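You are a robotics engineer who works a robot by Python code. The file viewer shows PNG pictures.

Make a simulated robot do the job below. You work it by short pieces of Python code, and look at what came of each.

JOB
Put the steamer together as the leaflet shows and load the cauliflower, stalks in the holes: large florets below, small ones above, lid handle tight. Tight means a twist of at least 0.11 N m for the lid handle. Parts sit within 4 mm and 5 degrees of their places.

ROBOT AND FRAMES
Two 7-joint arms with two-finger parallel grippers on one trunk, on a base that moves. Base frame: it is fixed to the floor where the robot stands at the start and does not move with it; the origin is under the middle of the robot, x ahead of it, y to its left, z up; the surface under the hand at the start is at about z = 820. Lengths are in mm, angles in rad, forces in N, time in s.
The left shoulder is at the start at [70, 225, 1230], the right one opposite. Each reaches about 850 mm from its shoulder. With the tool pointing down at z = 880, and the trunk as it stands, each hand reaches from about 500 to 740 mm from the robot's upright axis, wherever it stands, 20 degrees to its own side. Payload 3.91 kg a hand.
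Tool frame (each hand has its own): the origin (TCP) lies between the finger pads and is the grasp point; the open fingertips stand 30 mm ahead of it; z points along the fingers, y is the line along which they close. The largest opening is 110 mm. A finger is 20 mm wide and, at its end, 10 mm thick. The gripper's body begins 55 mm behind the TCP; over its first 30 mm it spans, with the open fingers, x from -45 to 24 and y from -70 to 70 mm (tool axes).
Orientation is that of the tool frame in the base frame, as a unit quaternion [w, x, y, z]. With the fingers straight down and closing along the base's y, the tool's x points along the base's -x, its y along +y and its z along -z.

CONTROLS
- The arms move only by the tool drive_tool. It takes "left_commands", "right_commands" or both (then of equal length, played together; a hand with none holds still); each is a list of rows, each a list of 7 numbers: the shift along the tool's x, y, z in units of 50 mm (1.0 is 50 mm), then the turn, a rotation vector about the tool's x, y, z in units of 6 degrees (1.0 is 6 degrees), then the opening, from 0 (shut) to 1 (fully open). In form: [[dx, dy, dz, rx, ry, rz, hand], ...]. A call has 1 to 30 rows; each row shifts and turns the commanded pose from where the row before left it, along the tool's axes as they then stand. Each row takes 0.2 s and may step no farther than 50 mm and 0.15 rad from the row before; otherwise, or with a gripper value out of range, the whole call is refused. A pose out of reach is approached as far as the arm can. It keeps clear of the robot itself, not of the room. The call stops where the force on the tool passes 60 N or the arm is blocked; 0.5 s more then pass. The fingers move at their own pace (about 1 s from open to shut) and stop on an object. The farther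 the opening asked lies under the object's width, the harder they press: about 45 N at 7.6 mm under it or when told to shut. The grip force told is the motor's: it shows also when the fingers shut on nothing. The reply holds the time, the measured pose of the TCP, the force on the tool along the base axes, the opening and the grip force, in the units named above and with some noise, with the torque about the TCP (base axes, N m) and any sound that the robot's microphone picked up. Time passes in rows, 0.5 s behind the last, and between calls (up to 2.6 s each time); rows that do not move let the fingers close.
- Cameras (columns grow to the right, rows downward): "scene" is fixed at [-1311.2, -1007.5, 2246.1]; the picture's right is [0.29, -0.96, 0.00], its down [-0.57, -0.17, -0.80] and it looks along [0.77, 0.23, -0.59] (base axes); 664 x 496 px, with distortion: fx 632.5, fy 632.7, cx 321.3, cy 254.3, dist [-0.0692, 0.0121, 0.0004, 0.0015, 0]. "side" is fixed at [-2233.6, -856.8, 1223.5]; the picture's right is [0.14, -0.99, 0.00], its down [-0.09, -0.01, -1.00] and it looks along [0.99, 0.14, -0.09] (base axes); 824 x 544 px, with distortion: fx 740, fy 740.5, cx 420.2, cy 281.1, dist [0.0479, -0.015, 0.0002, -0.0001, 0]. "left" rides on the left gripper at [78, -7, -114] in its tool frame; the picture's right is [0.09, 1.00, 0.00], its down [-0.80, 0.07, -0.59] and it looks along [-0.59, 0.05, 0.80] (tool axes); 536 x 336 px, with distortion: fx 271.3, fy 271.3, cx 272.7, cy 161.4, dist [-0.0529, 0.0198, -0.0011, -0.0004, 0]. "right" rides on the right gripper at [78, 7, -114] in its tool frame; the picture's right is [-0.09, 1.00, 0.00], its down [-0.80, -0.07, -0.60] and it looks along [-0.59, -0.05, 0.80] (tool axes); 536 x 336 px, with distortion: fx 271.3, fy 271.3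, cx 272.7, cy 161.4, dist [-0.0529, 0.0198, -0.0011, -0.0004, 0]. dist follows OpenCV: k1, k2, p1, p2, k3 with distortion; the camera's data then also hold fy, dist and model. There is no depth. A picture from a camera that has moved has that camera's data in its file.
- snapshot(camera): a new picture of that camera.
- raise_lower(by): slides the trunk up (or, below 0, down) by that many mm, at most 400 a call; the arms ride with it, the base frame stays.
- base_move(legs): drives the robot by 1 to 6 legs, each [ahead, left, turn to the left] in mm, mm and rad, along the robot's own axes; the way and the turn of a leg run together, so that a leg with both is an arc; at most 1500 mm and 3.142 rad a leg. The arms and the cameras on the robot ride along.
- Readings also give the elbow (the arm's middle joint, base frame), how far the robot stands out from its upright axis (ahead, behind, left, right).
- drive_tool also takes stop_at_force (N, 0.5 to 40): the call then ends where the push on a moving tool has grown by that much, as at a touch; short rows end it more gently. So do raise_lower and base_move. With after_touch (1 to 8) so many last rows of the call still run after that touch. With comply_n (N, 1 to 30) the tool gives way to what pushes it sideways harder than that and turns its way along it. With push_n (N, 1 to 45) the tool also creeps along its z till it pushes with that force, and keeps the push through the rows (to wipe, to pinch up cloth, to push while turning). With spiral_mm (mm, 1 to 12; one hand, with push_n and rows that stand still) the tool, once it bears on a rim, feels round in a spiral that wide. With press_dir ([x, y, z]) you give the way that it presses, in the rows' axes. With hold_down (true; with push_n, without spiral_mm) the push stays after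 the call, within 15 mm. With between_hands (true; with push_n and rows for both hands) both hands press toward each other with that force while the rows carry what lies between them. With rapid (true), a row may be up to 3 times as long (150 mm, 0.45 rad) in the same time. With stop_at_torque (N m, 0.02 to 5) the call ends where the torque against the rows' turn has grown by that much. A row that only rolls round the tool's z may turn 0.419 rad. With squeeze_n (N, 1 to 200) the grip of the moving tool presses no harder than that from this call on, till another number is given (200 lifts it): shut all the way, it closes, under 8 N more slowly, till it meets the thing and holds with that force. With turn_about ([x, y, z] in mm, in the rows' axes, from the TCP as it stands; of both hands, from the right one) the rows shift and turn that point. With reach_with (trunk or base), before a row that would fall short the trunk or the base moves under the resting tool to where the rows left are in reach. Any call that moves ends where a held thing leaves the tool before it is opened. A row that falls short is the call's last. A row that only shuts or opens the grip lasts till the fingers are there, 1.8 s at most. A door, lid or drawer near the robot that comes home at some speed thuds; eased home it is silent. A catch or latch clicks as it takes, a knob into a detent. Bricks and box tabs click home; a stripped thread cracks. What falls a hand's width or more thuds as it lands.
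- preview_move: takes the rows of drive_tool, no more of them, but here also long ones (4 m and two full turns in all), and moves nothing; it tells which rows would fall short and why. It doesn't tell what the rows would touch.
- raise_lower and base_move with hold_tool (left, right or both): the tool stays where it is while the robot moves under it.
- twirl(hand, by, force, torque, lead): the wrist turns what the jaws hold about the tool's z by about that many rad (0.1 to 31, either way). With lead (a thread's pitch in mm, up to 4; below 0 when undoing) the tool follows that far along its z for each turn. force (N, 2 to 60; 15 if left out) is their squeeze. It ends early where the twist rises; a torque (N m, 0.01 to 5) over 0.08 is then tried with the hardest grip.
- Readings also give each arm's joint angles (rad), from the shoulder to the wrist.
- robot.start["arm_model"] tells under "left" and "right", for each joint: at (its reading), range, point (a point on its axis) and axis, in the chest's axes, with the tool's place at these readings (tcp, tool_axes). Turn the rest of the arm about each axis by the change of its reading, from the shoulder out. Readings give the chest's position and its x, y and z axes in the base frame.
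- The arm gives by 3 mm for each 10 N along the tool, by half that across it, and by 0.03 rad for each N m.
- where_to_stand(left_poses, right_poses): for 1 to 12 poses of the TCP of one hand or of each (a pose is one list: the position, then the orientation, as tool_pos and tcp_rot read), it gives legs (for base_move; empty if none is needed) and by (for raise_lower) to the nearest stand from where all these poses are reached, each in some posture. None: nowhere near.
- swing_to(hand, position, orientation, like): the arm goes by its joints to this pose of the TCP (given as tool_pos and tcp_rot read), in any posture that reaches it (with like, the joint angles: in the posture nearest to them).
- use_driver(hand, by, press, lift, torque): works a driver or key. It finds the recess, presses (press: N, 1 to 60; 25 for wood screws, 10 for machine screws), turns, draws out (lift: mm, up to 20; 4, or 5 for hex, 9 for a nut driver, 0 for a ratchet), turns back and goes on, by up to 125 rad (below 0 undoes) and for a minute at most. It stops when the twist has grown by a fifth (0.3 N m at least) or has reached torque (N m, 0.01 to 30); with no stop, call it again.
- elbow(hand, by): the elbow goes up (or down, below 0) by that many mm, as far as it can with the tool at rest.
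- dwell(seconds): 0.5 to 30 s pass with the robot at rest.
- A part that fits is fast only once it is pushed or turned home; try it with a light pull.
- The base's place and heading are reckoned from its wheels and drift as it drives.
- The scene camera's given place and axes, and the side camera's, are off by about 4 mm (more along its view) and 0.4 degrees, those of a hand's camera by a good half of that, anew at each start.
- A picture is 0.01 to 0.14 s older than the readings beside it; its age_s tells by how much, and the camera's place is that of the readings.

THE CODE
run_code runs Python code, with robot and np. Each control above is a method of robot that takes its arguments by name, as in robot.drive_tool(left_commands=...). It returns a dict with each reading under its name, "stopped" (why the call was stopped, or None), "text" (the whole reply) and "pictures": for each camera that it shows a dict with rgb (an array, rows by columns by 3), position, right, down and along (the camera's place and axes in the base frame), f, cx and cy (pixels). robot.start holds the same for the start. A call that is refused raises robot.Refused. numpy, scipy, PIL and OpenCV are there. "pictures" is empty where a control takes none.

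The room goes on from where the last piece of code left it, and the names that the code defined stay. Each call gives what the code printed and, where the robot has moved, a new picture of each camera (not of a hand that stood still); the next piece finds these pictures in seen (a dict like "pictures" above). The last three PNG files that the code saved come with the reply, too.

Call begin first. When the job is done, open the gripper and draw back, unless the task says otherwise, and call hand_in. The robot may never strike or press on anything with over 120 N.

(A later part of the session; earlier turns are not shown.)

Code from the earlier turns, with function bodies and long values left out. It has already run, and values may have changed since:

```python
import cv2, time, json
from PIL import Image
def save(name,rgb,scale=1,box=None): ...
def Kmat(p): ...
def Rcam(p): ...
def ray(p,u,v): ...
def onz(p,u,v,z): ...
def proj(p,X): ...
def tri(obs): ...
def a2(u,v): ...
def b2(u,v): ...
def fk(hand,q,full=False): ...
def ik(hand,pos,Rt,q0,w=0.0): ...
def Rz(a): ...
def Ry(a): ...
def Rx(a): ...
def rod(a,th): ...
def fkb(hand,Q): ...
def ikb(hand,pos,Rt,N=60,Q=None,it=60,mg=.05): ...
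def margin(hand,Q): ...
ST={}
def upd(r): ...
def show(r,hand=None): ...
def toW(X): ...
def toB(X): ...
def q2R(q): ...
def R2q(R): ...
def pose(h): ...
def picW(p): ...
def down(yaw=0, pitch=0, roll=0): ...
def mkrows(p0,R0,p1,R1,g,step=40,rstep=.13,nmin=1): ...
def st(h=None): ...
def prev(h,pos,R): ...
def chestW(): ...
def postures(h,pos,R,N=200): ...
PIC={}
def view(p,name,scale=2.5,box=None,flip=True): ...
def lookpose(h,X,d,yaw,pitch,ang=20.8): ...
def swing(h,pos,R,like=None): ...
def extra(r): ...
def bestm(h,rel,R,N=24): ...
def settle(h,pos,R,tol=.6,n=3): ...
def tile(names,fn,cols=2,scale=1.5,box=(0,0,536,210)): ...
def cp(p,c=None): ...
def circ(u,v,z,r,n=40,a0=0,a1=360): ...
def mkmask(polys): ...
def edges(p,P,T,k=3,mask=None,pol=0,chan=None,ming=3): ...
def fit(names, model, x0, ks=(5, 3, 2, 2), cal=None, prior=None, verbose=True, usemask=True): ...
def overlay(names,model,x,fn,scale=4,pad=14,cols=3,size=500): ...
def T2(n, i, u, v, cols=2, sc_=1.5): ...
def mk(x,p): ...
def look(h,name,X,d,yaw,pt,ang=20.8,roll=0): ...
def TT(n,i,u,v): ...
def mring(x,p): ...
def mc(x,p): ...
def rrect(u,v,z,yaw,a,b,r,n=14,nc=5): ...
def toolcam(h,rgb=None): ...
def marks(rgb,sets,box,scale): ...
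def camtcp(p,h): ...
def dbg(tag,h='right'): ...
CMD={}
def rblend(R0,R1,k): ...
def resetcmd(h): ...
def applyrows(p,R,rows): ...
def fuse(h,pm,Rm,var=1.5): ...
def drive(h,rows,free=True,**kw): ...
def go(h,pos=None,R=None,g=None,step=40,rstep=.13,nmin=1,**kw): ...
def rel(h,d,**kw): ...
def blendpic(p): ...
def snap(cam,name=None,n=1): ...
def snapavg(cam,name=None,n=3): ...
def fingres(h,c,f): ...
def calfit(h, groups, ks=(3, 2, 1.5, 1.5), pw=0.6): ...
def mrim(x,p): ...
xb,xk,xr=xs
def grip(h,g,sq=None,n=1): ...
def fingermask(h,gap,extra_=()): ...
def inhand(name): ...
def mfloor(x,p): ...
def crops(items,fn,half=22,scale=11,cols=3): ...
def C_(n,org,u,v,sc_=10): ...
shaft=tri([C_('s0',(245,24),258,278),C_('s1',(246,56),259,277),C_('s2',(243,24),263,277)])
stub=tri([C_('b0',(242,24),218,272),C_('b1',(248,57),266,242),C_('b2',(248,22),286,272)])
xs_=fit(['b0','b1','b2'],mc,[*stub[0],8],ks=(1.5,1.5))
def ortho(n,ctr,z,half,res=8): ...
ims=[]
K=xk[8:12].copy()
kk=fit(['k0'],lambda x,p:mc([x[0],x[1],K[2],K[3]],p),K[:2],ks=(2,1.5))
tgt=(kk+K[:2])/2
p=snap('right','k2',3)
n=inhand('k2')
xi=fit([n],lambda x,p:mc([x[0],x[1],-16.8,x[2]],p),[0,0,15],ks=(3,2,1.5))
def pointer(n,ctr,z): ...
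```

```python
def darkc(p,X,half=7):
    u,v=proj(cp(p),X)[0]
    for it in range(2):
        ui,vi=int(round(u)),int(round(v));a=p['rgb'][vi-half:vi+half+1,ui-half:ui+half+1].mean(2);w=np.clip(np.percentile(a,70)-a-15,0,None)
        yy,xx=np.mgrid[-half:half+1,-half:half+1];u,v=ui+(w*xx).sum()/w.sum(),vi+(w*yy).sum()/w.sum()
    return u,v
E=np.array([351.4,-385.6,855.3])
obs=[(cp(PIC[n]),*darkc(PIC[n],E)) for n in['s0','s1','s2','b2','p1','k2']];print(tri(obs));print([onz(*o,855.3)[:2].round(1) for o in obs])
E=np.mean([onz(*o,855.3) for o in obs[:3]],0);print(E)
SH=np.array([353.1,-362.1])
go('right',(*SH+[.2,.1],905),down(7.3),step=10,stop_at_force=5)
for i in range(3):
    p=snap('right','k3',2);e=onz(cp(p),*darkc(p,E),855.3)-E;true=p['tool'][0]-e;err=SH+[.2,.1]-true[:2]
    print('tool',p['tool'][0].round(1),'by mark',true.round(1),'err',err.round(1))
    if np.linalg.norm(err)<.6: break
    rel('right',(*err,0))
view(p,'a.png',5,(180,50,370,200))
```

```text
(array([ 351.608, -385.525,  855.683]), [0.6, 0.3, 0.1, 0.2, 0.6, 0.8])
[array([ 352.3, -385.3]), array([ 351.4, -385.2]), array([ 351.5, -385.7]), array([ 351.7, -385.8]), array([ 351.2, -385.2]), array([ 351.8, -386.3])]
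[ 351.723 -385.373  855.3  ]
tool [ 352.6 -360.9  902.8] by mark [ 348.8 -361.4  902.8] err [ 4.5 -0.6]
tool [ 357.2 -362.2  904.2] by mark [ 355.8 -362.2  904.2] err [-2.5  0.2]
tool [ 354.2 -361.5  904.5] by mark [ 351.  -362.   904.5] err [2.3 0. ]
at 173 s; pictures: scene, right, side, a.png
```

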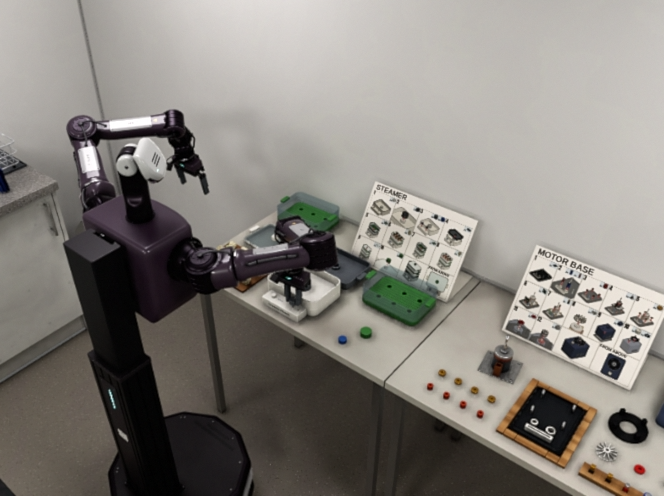

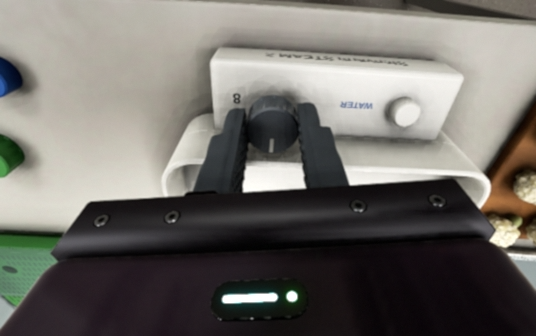

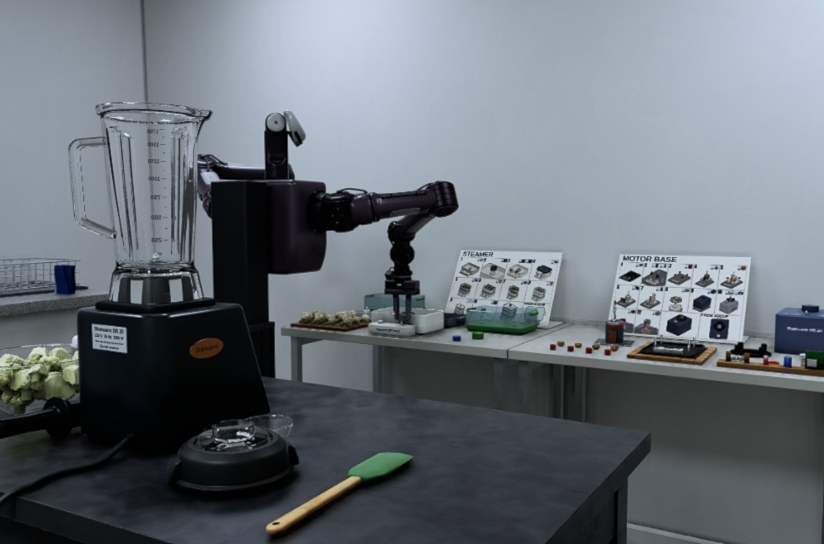

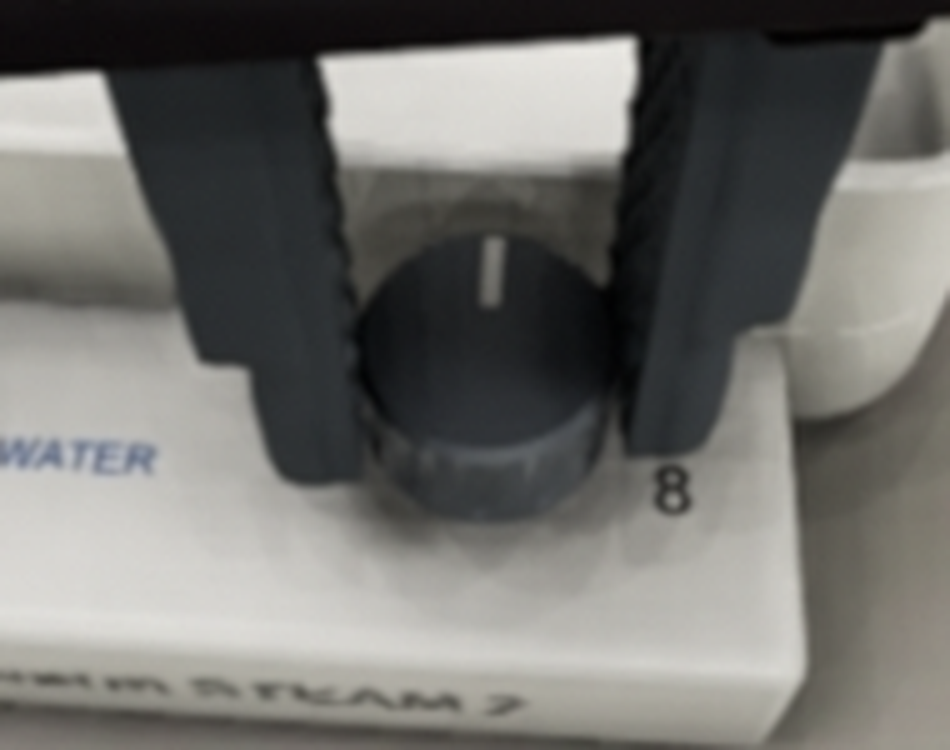

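```python
def waterc(p,X0=(353.8,-306,855.3)):
    res=4;q='_tmp';PIC[q]=p;im=ortho(q,X0,X0[2],(8,15),res).astype(float)
    ch=im[...,2]-im[...,0];w=np.clip(ch-np.median(ch)-5,0,None);yy,xx=np.mgrid[:im.shape[0],:im.shape[1]]
    return np.array([X0[0]+8-(w*yy).sum()/w.sum()/res,X0[1]+15-(w*xx).sum()/w.sum()/res,X0[2]])
ws=[waterc(PIC[n]) for n in['s0','s2','b0','b1','b2','p1','k2']];print(np.round(ws,1));WT=np.mean(ws[:5],0)
def servo(h,target,meas,n=4,tol=.6,gain=.9):
    for i in range(n):
        p=snap(h,'_s',2);true=p['tool'][0][:2]-meas(p);err=np.array(target)-true
        print('  tool',p['tool'][0].round(1),'by mark',true.round(1),'err',err.round(1))
        if np.linalg.norm(err)<tol or i==n-1: break
        rel(h,(*(err*gain),0))
    return p
p=servo('right',SH+[.2,.1],lambda p:(waterc(p)-WT)[:2])
```

```text
[[ 353.6 -306.9  855.3]
 [ 352.7 -307.6  855.3]
 [ 354.1 -308.1  855.3]
 [ 353.2 -308.   855.3]
 [ 352.9 -307.8  855.3]
 [ 353.1 -307.4  855.3]
 [ 353.  -308.6  855.3]]
  tool [ 357.3 -362.1  904.3] by mark [ 356.6 -362.6] err [-3.3  0.6]
  tool [ 354.6 -362.4  903.8] by mark [ 355.1 -361.9] err [-1.8 -0.1]
  tool [ 353.3 -361.3  904.3] by mark [ 354.1 -361.4] err [-0.8 -0.6]
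  tool [ 352.8 -363.1  905.2] by mark [ 352.5 -362.5] err [0.8 0.5]
at 175 s; pictures: scene, right, side
```

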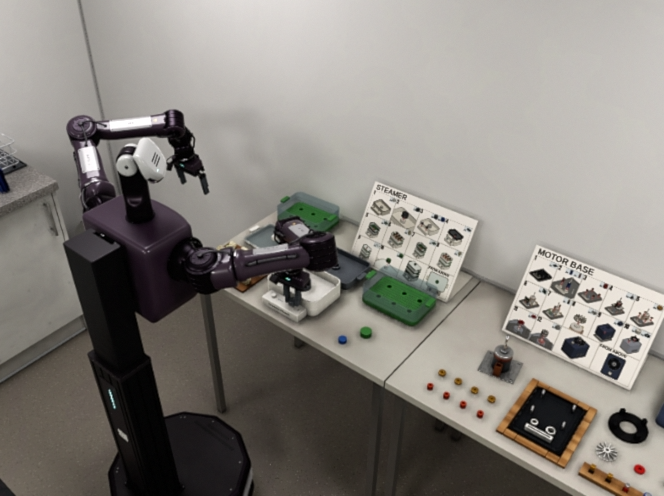

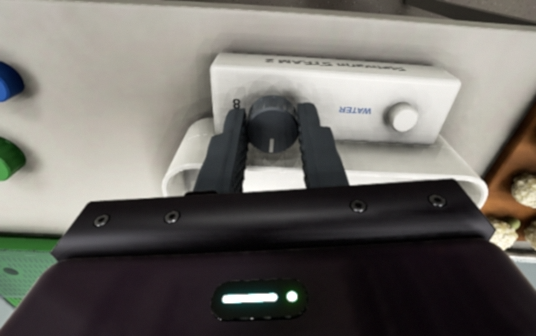

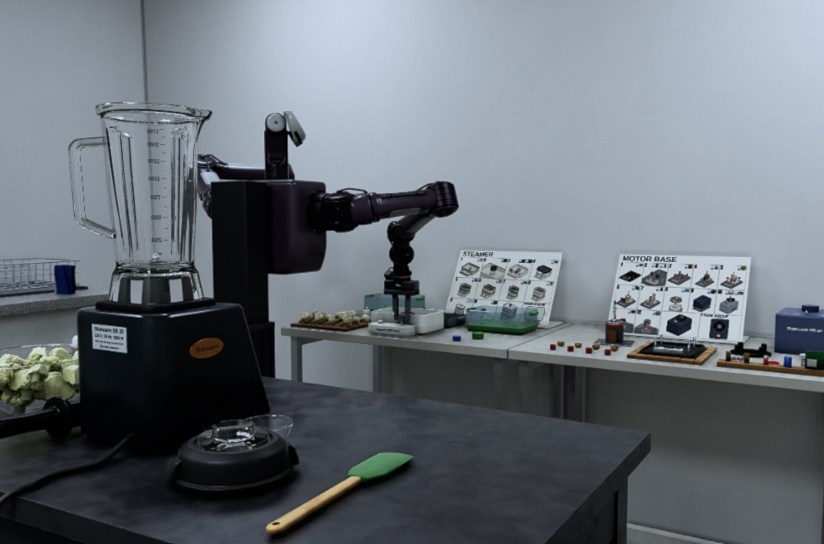

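```python
rel('right',(.5,.3,0))
rel('right',(0,0,-20),step=1,stop_at_force=5);st('right')
upd(robot.dwell(seconds=.6));st('right')
p=snap('right','k4',2);view(p,'a.png',5,(180,50,420,200));print(p['tool'][0],(waterc(p)-WT))
```

```text
>> heard: snap | stopped in row 19 (right hand): the force on the tool changed by as much as was asked; the commanded pose now lies on the row's line, as far along as the tool got
right pos [ 352.2 -361.8  889.6] yaw/pitch/roll [ 7.3 -0.   0. ] F [0.1 1.3 1.9] T [ 0.09  0.02 -0.01] gap 28.8 gf 29.4 q [ 1.77  0.82 -2.09  1.95 -1.17 -0.    2.52]
right pos [ 352.2 -361.8  889.6] yaw/pitch/roll [ 7.5 -0.   0.2] F [-2.3  2.   2.2] T [ 0.19 -0.02  0.02] gap 28.8 gf 28.6 q [ 1.77  0.82 -2.09  1.94 -1.17 -0.    2.51]
[ 352.553 -362.397  889.371] [-0.104 -0.075  0.   ]
at 180 s; pictures: scene, right, side, a.png
```

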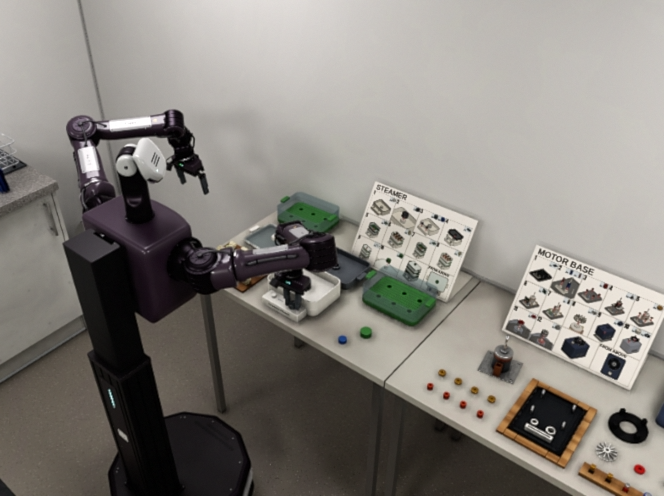

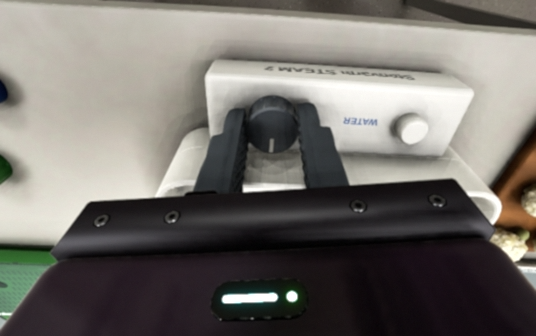

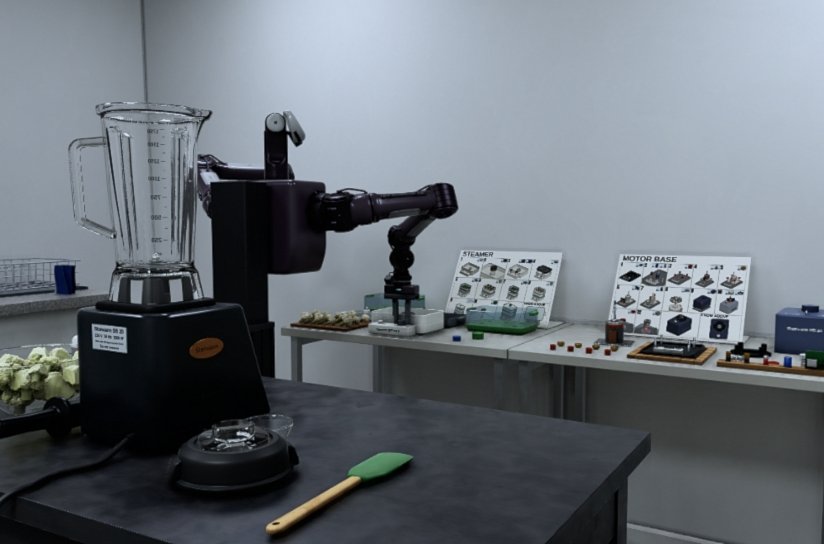

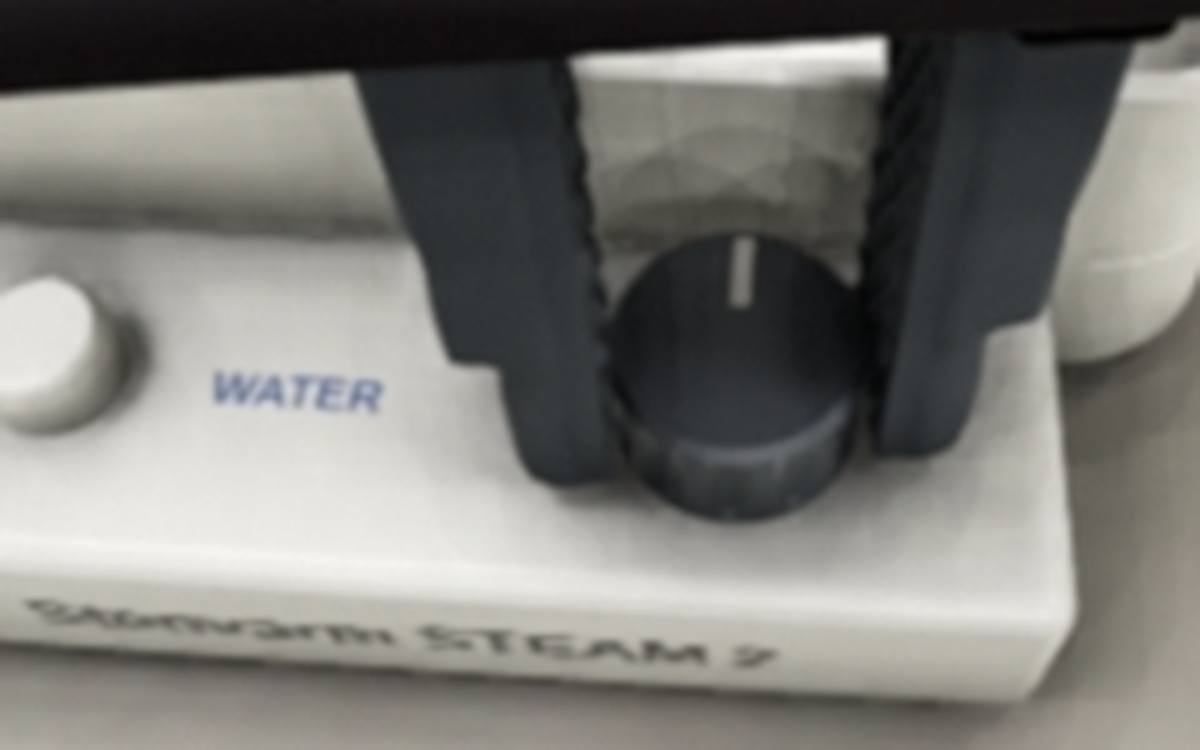

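```python
r=drive('right',[[0]*6+[0.]]*8,push_n=12);st('right')
rel('right',(0,0,3.5),free=False);upd(robot.dwell(seconds=.6));st('right')
rel('right',(0,0,3),step=.5,stop_at_force=3,free=False);st('right')
upd(robot.dwell(seconds=.6));st('right')
```

```text
right pos [ 352.2 -361.8  889.6] yaw/pitch/roll [ 7.6 -0.   0.3] F [-2.8 -0.7 12.4] T [0.2  0.12 0.03] gap 28.8 gf 29.2 q [ 1.77  0.82 -2.09  1.94 -1.17 -0.    2.51]
right pos [ 352.2 -361.9  889.6] yaw/pitch/roll [ 7.2 -0.   0.3] F [-2.8  1.   4.3] T [0.24 0.07 0.02] gap 28.8 gf 28.9 q [ 1.77  0.82 -2.09  1.94 -1.17 -0.    2.52]
  >> stopped in row 6 (right hand): the force on the tool changed by as much as was asked; the commanded pose now lies on the row's line, as far along as the tool got
right pos [ 352.1 -361.9  889.6] yaw/pitch/roll [ 7.2 -0.   0.3] F [ 0.2  1.5 -1.8] T [ 0.08  0.02 -0.01] gap 28.8 gf 29.3 q [ 1.77  0.83 -2.09  1.95 -1.17 -0.    2.52]
right pos [ 352.1 -361.9  889.6] yaw/pitch/roll [ 7.2 -0.2  0.3] F [-0.3  1.7 -0.4] T [0.18 0.05 0.02] gap 28.8 gf 29.4 q [ 1.77  0.83 -2.09  1.95 -1.17 -0.01  2.52]
at 186 s; pictures: scene, side
```

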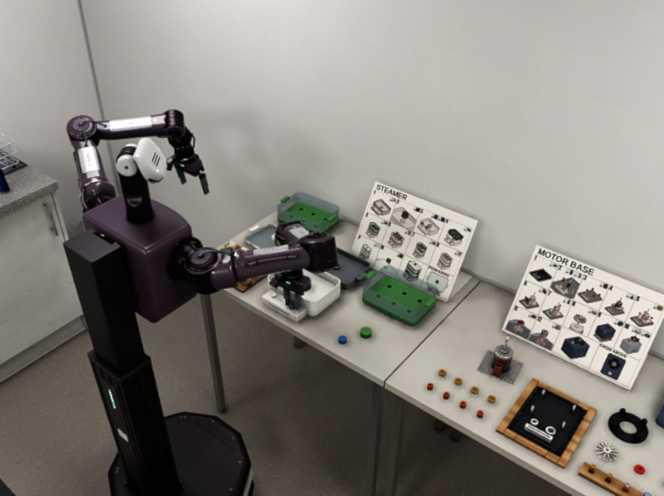

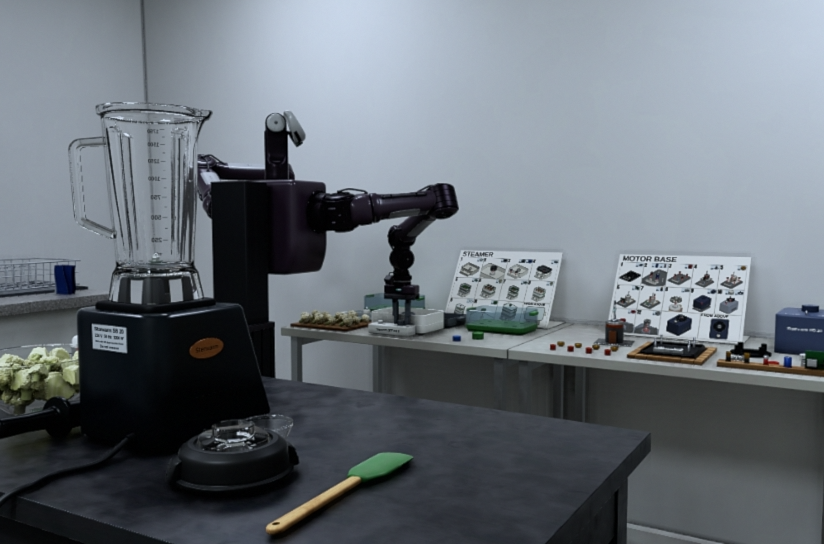

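```python
grip('right',.42);resetcmd('right')
go('right',(352.5,-362,945),down(7.3),step=15)
p=snap('right','k5',2);pointer('k5',(353,-362),872.3)
Bc=xk[4:8].copy()
go('right',(Bc[0],Bc[1],945),down(10),g=.45)
go('right',(Bc[0],Bc[1],880),down(10),step=20)
def mblue(p):
    p['mask']=fingermask('right',p['gap']);return fit(['_s'],lambda x,p:mc([x[0],x[1],Bc[2],Bc[3]],p),Bc[:2],ks=(3,2,1.5),verbose=False)-Bc[:2]
servo('right',Bc[:2],mblue,n=3,tol=1.0)
go('right',(*CMD['right'][0][:2],852.7),down(10),step=8,stop_at_force=6);st('right')
grip('right',0,35);upd(robot.dwell(seconds=.6));st('right')
p=snap('right','bl1',2);print(p['tool'][0]);view(p,'a.png',5,(180,50,370,200))
```

```text
k5 pointer by centroid -4.8 by axis -1.2
  tool [ 353.8 -570.2  881.6] by mark [ 353.5 -569.6] err [-0.1  1.6]
  tool [ 353.2 -567.7  881.5] by mark [ 353.8 -567.6] err [-0.3 -0.4]
right pos [ 352.9 -566.6  853.6] yaw/pitch/roll [10.  -0.1 -0. ] F [ 0.3 -0.6  0.1] T [-0.05 -0.02  0.  ] gap 50.0 gf 0.1 q [ 1.73  1.23 -2.17  1.69 -1.12  0.    1.83]
right pos [ 352.4 -566.2  853.2] yaw/pitch/roll [10.  -0.2 -0.1] F [-0.3  0.5  0.1] T [-0.01  0.01  0.03] gap 25.1 gf 31.3 q [ 1.73  1.23 -2.17  1.69 -1.12  0.    1.83]
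[ 352.278 -566.292  852.655]
at 196 s; pictures: scene, right, side, a.png
```

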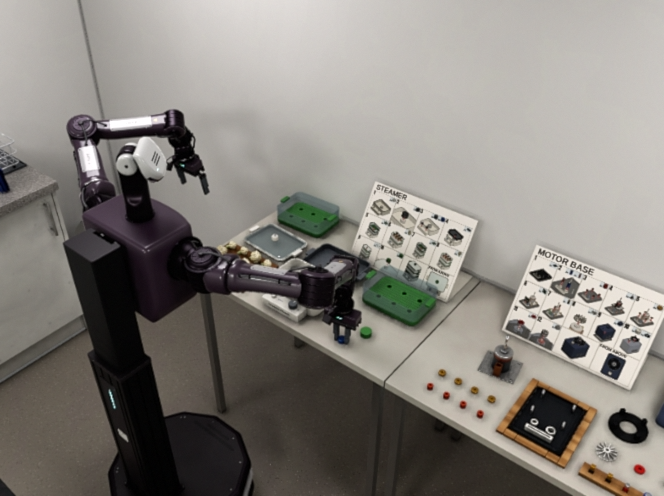

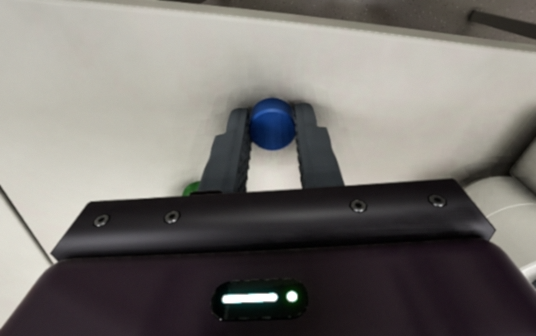

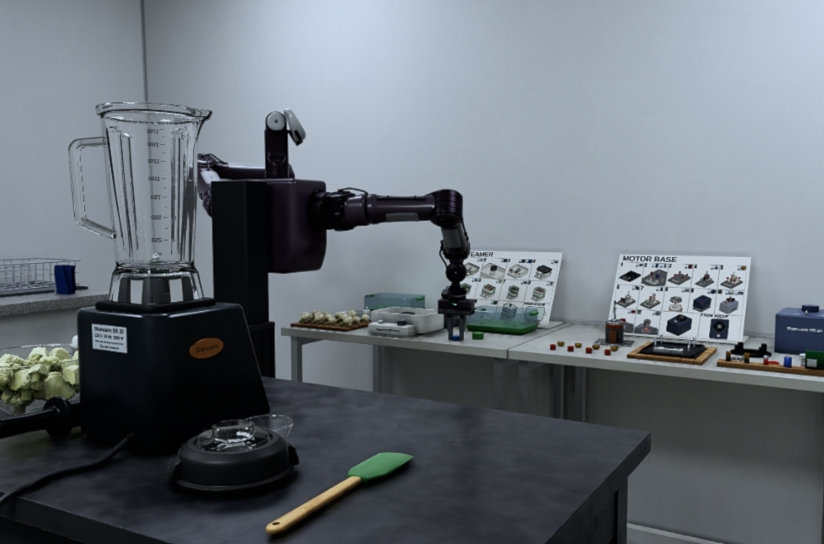

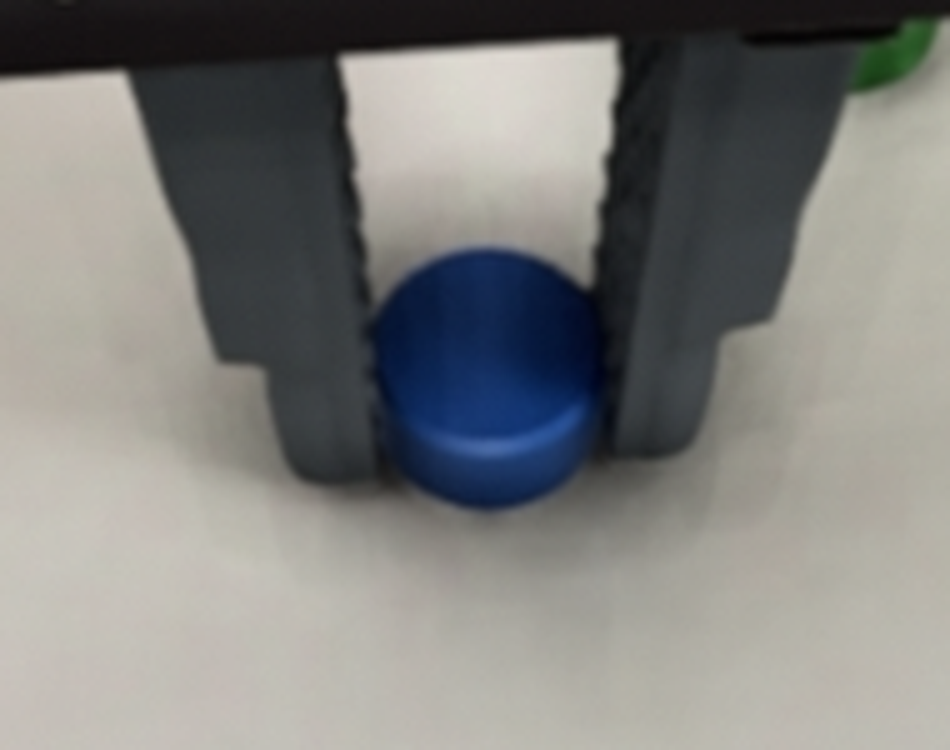

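```python
go('right',(353,-567,945),down(10))
go('right',(353,-278,945),down(13))
p=snap('right','bl2',3);n=inhand('bl2')
xi=fit([n],lambda x,p:mc([x[0],x[1],-18.5,x[2]],p),[0,0,13],ks=(3,2,1.5));print('cap in hand',xi);st('right')
STB=np.array([353.9,-278.0])
go('right',(*STB,904),down(13),step=10,stop_at_force=5)
p=snap('right','bl3',2);view(p,'a.png',5,(150,50,390,200));print(waterc(p)-WT,p['tool'][0]);st('right')
```

```text
rms [(17, 0.06)]
cap in hand [ 0.284 -0.061 13.355]
right pos [ 350.5 -277.2  945.6] yaw/pitch/roll [13.2 -0.1 -0.2] F [-0.1  0.1 -1.1] T [ 0.02 -0.    0.02] gap 25.1 gf 30.9 q [ 1.84  0.6  -1.96  1.97 -1.27  0.11  2.67]
[1.939 1.929 0.   ] [ 354.369 -277.107  903.632]
right pos [ 354.3 -276.9  903.3] yaw/pitch/roll [13.2 -0.1 -0.2] F [-0.5 -0.  -0.6] T [-0.03 -0.03  0.02] gap 25.1 gf 31.3 q [ 1.75  0.57 -2.    1.91 -1.21  0.03  2.64]
at 202 s; pictures: scene, right, side, a.png
```

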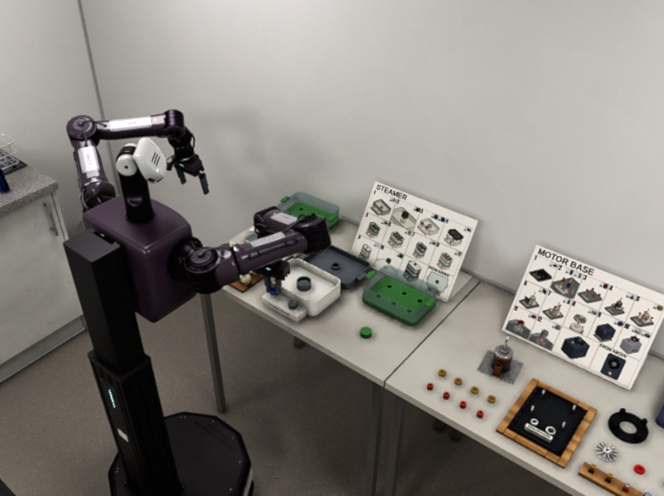

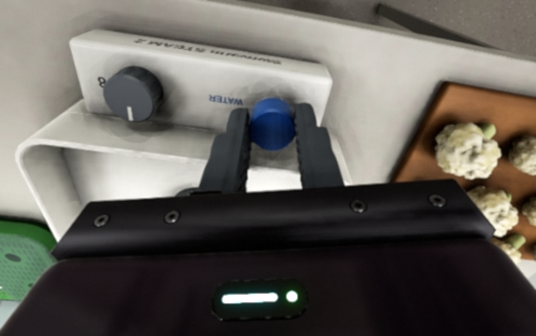

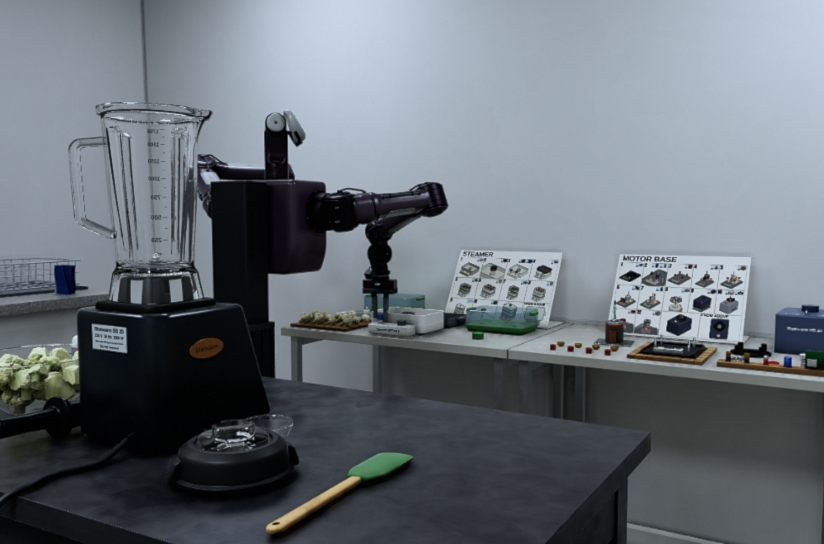

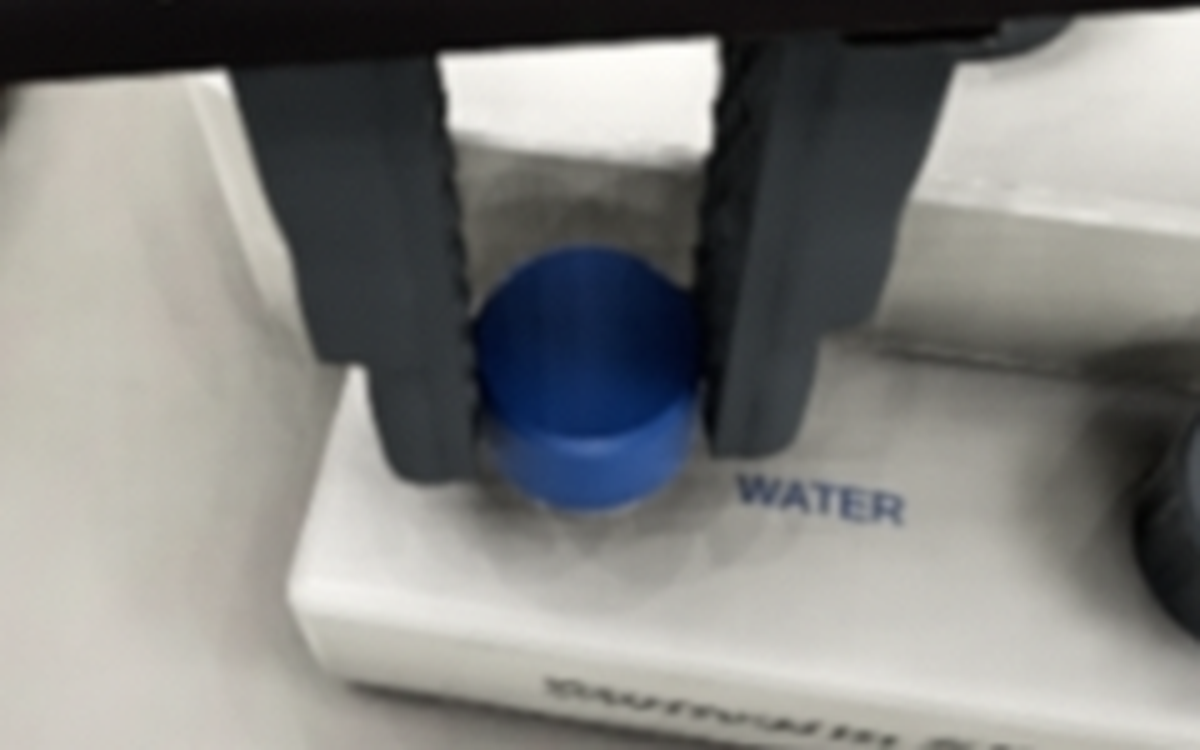

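```python
def waterc2(p):
    q=dict(p);m=fingermask(p['cam'],p['gap']);m=cv2.dilate(m,np.ones((3,3),np.uint8));a=p['rgb'].copy();a[m==0]=(150,148,140);q['rgb']=a;return waterc(q)
print(onz(cp(p),225.5,99.1,855.3)-WT,waterc2(p)-WT)
p=servo('right',STB-[.2,0],lambda p:(waterc2(p)-WT)[:2],n=3,tol=.8)
rel('right',(0,0,-19),step=1,stop_at_force=5);st('right')
upd(robot.dwell(seconds=.6));st('right')
```

```text
[0.289 0.095 0.   ] [ 0.709 -0.646  0.   ]
  tool [ 354.4 -277.1  903.6] by mark [ 353.6 -276.4] err [ 0.1 -1.6]
  tool [ 353.6 -278.7  904. ] by mark [ 353.  -279.7] err [0.7 1.7]
  tool [ 355.6 -276.4  903.9] by mark [ 354.6 -276.3] err [-0.9 -1.7]
  >> stopped in row 18 (right hand): the force on the tool changed by as much as was asked; the commanded pose now lies on the row's line, as far along as the tool got
right pos [ 355.6 -276.3  888.1] yaw/pitch/roll [13.2 -0.1 -0.2] F [-1.2 -0.5  0. ] T [-0.02  0.01  0.  ] gap 25.1 gf 31.0 q [ 1.71  0.56 -2.01  1.88 -1.19  0.    2.62]
right pos [ 355.6 -276.3  887.9] yaw/pitch/roll [13.2 -0.1 -0.2] F [-1.1 -0.   0. ] T [-0.02  0.04 -0.02] gap 25.1 gf 31.3 q [ 1.71  0.56 -2.01  1.88 -1.19  0.    2.62]
at 207 s; pictures: scene, right, side
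```

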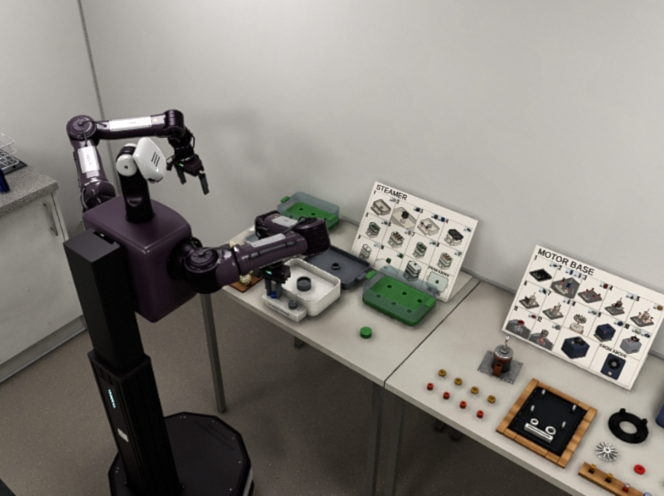

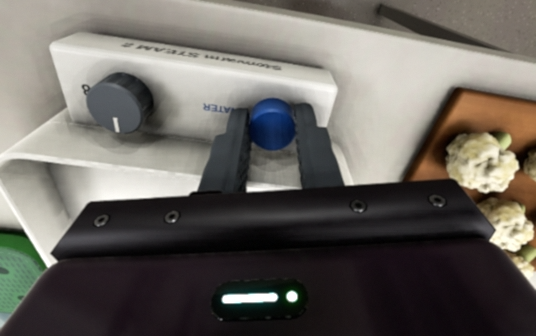

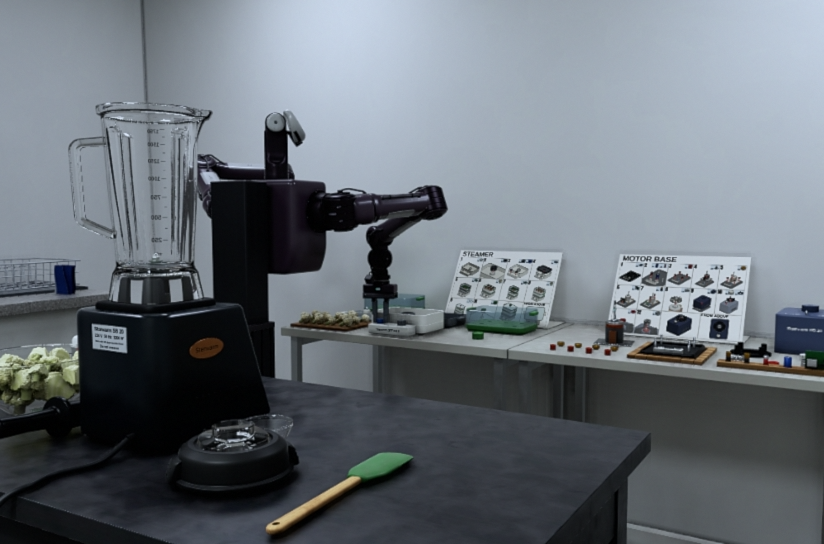

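```python
r=drive('right',[[0]*6+[0.]]*12,push_n=15);st('right')
rel('right',(0,0,4),free=False);upd(robot.dwell(seconds=.6));st('right')
rel('right',(0,0,4),step=.5,stop_at_force=3,free=False);st('right')
upd(robot.dwell(seconds=.6));st('right')
```

```text
>> heard: snap
right pos [ 355.8 -276.4  887.8] yaw/pitch/roll [13.  -0.   0.2] F [-3.4 -2.9 14.1] T [ 0.13  0.08 -0.05] gap 25.1 gf 30.8 q [ 1.71  0.57 -2.01  1.87 -1.18  0.    2.61]
right pos [ 355.7 -276.4  888. ] yaw/pitch/roll [13.  -0.   0.2] F [-3.6 -1.5  6.6] T [0.11 0.07 0.  ] gap 25.1 gf 30.7 q [ 1.71  0.57 -2.01  1.88 -1.19  0.    2.61]
  >> stopped in row 8 (right hand): the force on the tool changed by as much as was asked; the commanded pose now lies on the row's line, as far along as the tool got
right pos [ 355.3 -276.6  888.3] yaw/pitch/roll [13.  -0.   0.2] F [-1.2  0.2 -0.3] T [0.15 0.03 0.  ] gap 25.1 gf 30.8 q [ 1.71  0.57 -2.    1.88 -1.19  0.    2.62]
right pos [ 355.3 -276.6  888.3] yaw/pitch/roll [13.  -0.   0.2] F [-0.3 -0.8 -2.5] T [ 0.11  0.02 -0.04] gap 25.1 gf 30.7 q [ 1.71  0.57 -2.    1.88 -1.19  0.    2.62]
at 213 s; pictures: scene, side
```

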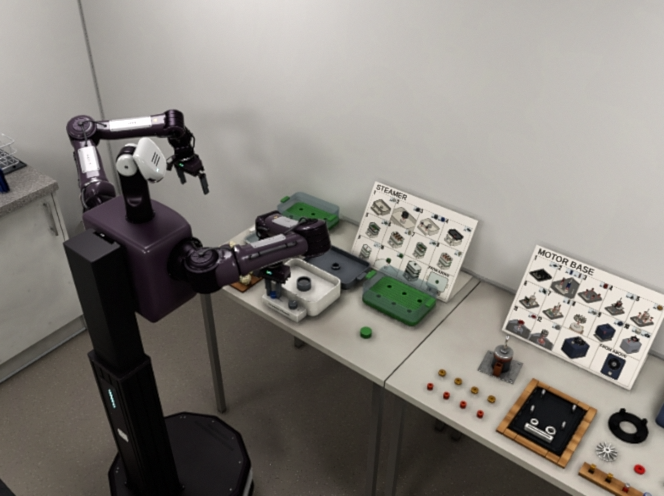

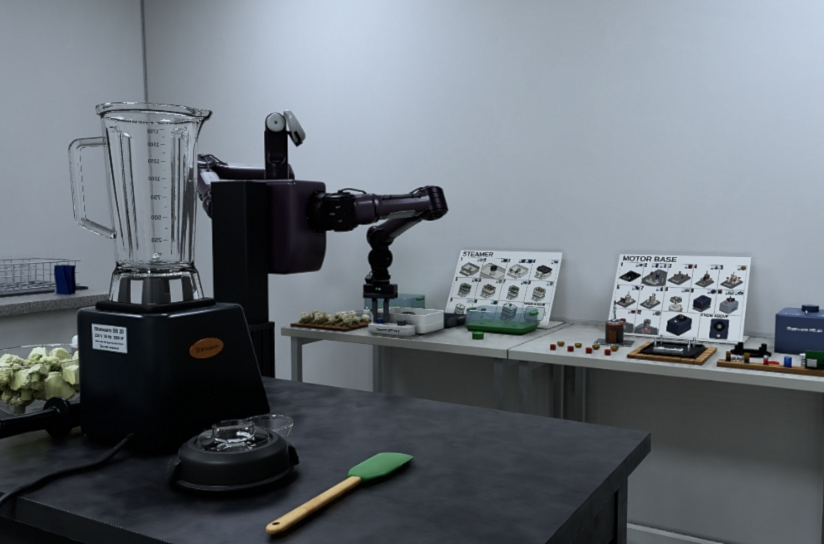

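```python
grip('right',.35);resetcmd('right')
go('right',(355,-277,945),down(13),step=15)
go('right',(457,-324,945),down(10),g=.37)
go('right',(457,-324,920),down(10),step=10,stop_at_force=4)
rel('right',(0,0,-12),step=1,stop_at_force=3);st('right')
r=drive('right',[[0]*6+[.37]]*12,push_n=25);st('right')
go('right',(457,-324,960),down(10),step=10);resetcmd('right');grip('right',1.0)
look('right','h3',(400,-324,870),270,10,0)
view(PIC['h3'],'a.png',4,(100,0,440,200))
print(fit(['h3'],lambda x,p:mring([x[0],x[1],x[2],26,21.4],p),[457,-324,884],ks=(3,2,1.5)))
print(fit(['h3'],lambda x,p:mrim([x[0],x[1],xb[2],x[2],*xb[4:]],p),[457,-324,-1],ks=(3,2,1.5)))
```

```text
>> stopped in row 9 (right hand): the force on the tool changed by as much as was asked; the commanded pose now lies on the row's line, as far along as the tool got
right pos [ 456.5 -324.   915.2] yaw/pitch/roll [ 9.9  0.3 -0.2] F [ 0.1  0.1 -0.3] T [ 0.   -0.06 -0.02] gap 40.2 gf 0.0 q [ 1.77  0.52 -2.05  1.52 -1.2   0.18  2.37]
right pos [ 456.7 -324.   914.9] yaw/pitch/roll [ 9.8  0.4 -0.1] F [-2.8 -2.7 24.5] T [-0.02  0.2   0.05] gap 40.2 gf 0.1 q [ 1.76  0.52 -2.05  1.5  -1.19  0.18  2.36]
  (off by [  1.1   2.1 -12.1] )
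rms [(78, 0.3)]
[ 457.297 -324.439  882.188]
rms [(71, 0.32)]
[ 456.631 -323.991   -0.867]
at 228 s; pictures: scene, right, side, a.png
```

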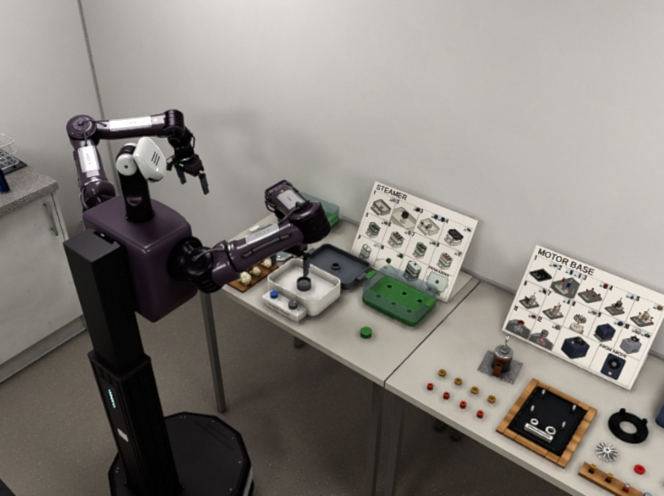

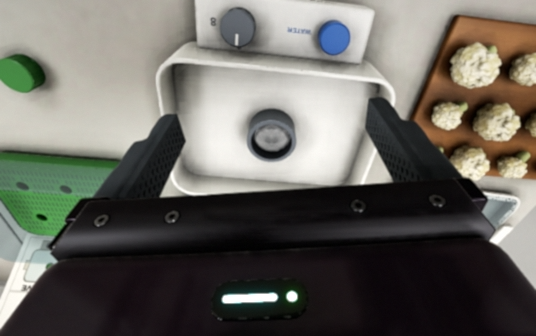

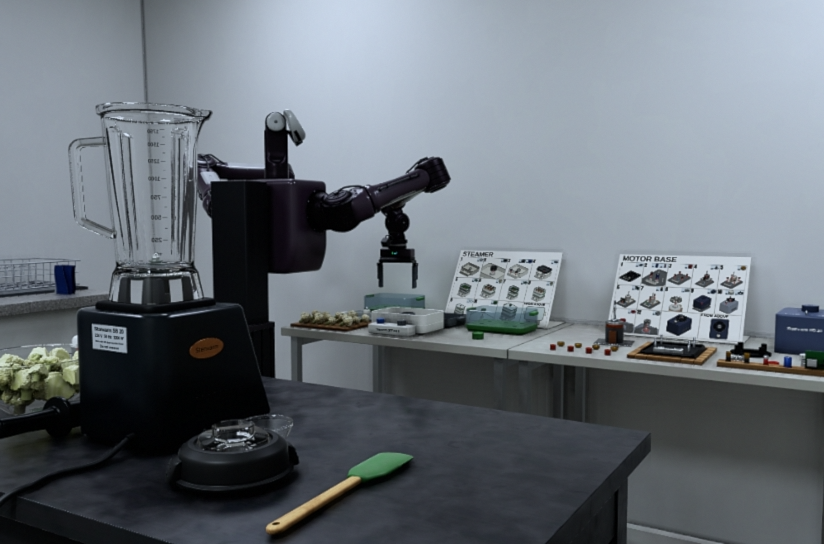

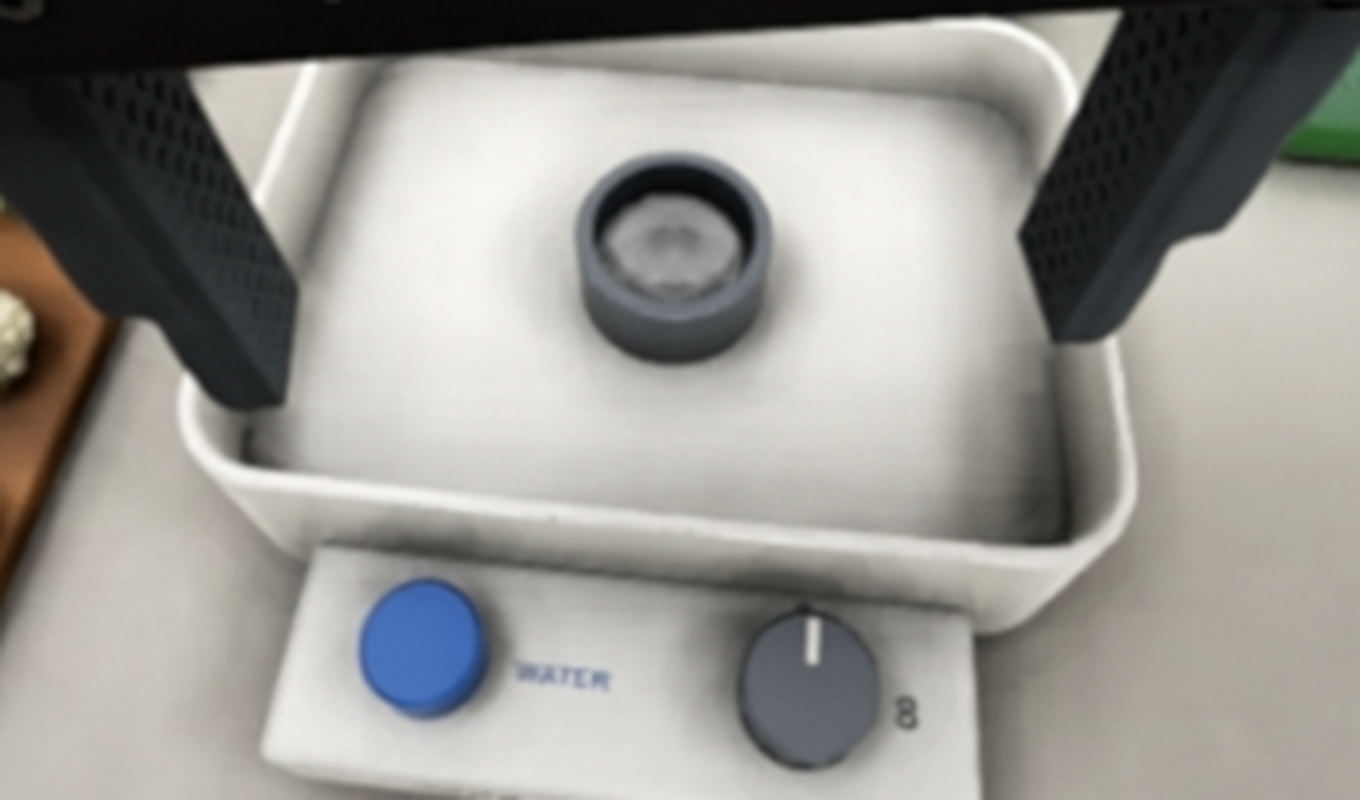

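```python
def bmove(legs):
    r=upd(robot.base_move(legs=legs));print(extra(r),chestW()[0].round(1),ST['robot x, y, heading'])
    for h in('left','right'): resetcmd(h)
def trunk(by,**kw):
    r=upd(robot.raise_lower(by=by,**kw));print(extra(r),chestW()[0].round(1))
    for h in('left','right'): resetcmd(h)
go('right',(430,-324,1000),down(10))
bmove([[85,0,0]])
look('right','t0',(460,-324,885),280,10,0)
look('right','d0',(627,-330,840),290,0,0)
look('right','d1',(627,-330,840),260,80,0)
look('right','d2',(627,-330,840),260,0,22);st('right')
tile(['t0','d0','d1','d2'],'a.png')
print(fit(['t0'],lambda x,p:mrim([x[0],x[1],xb[2],x[2],*xb[4:]],p),[457,-324,-1],ks=(6,3,2,1.5)))
```

```text
[  19.8 -149.4 1234.6] [-42.8, -144.2, -0.402]
right pos [ 565.5 -329.8  954.5] yaw/pitch/roll [ 0.  22.4  0.1] F [0.8 0.4 0.6] T [-0.    0.03 -0.03] gap 109.6 gf 0.1 q [ 1.76  0.73 -1.9   1.79 -1.13 -0.25  2.58]
rms [(88, 0.32)]
[ 457.373 -324.905   -1.007]
at 239 s; pictures: scene, right, left, side, a.png
```

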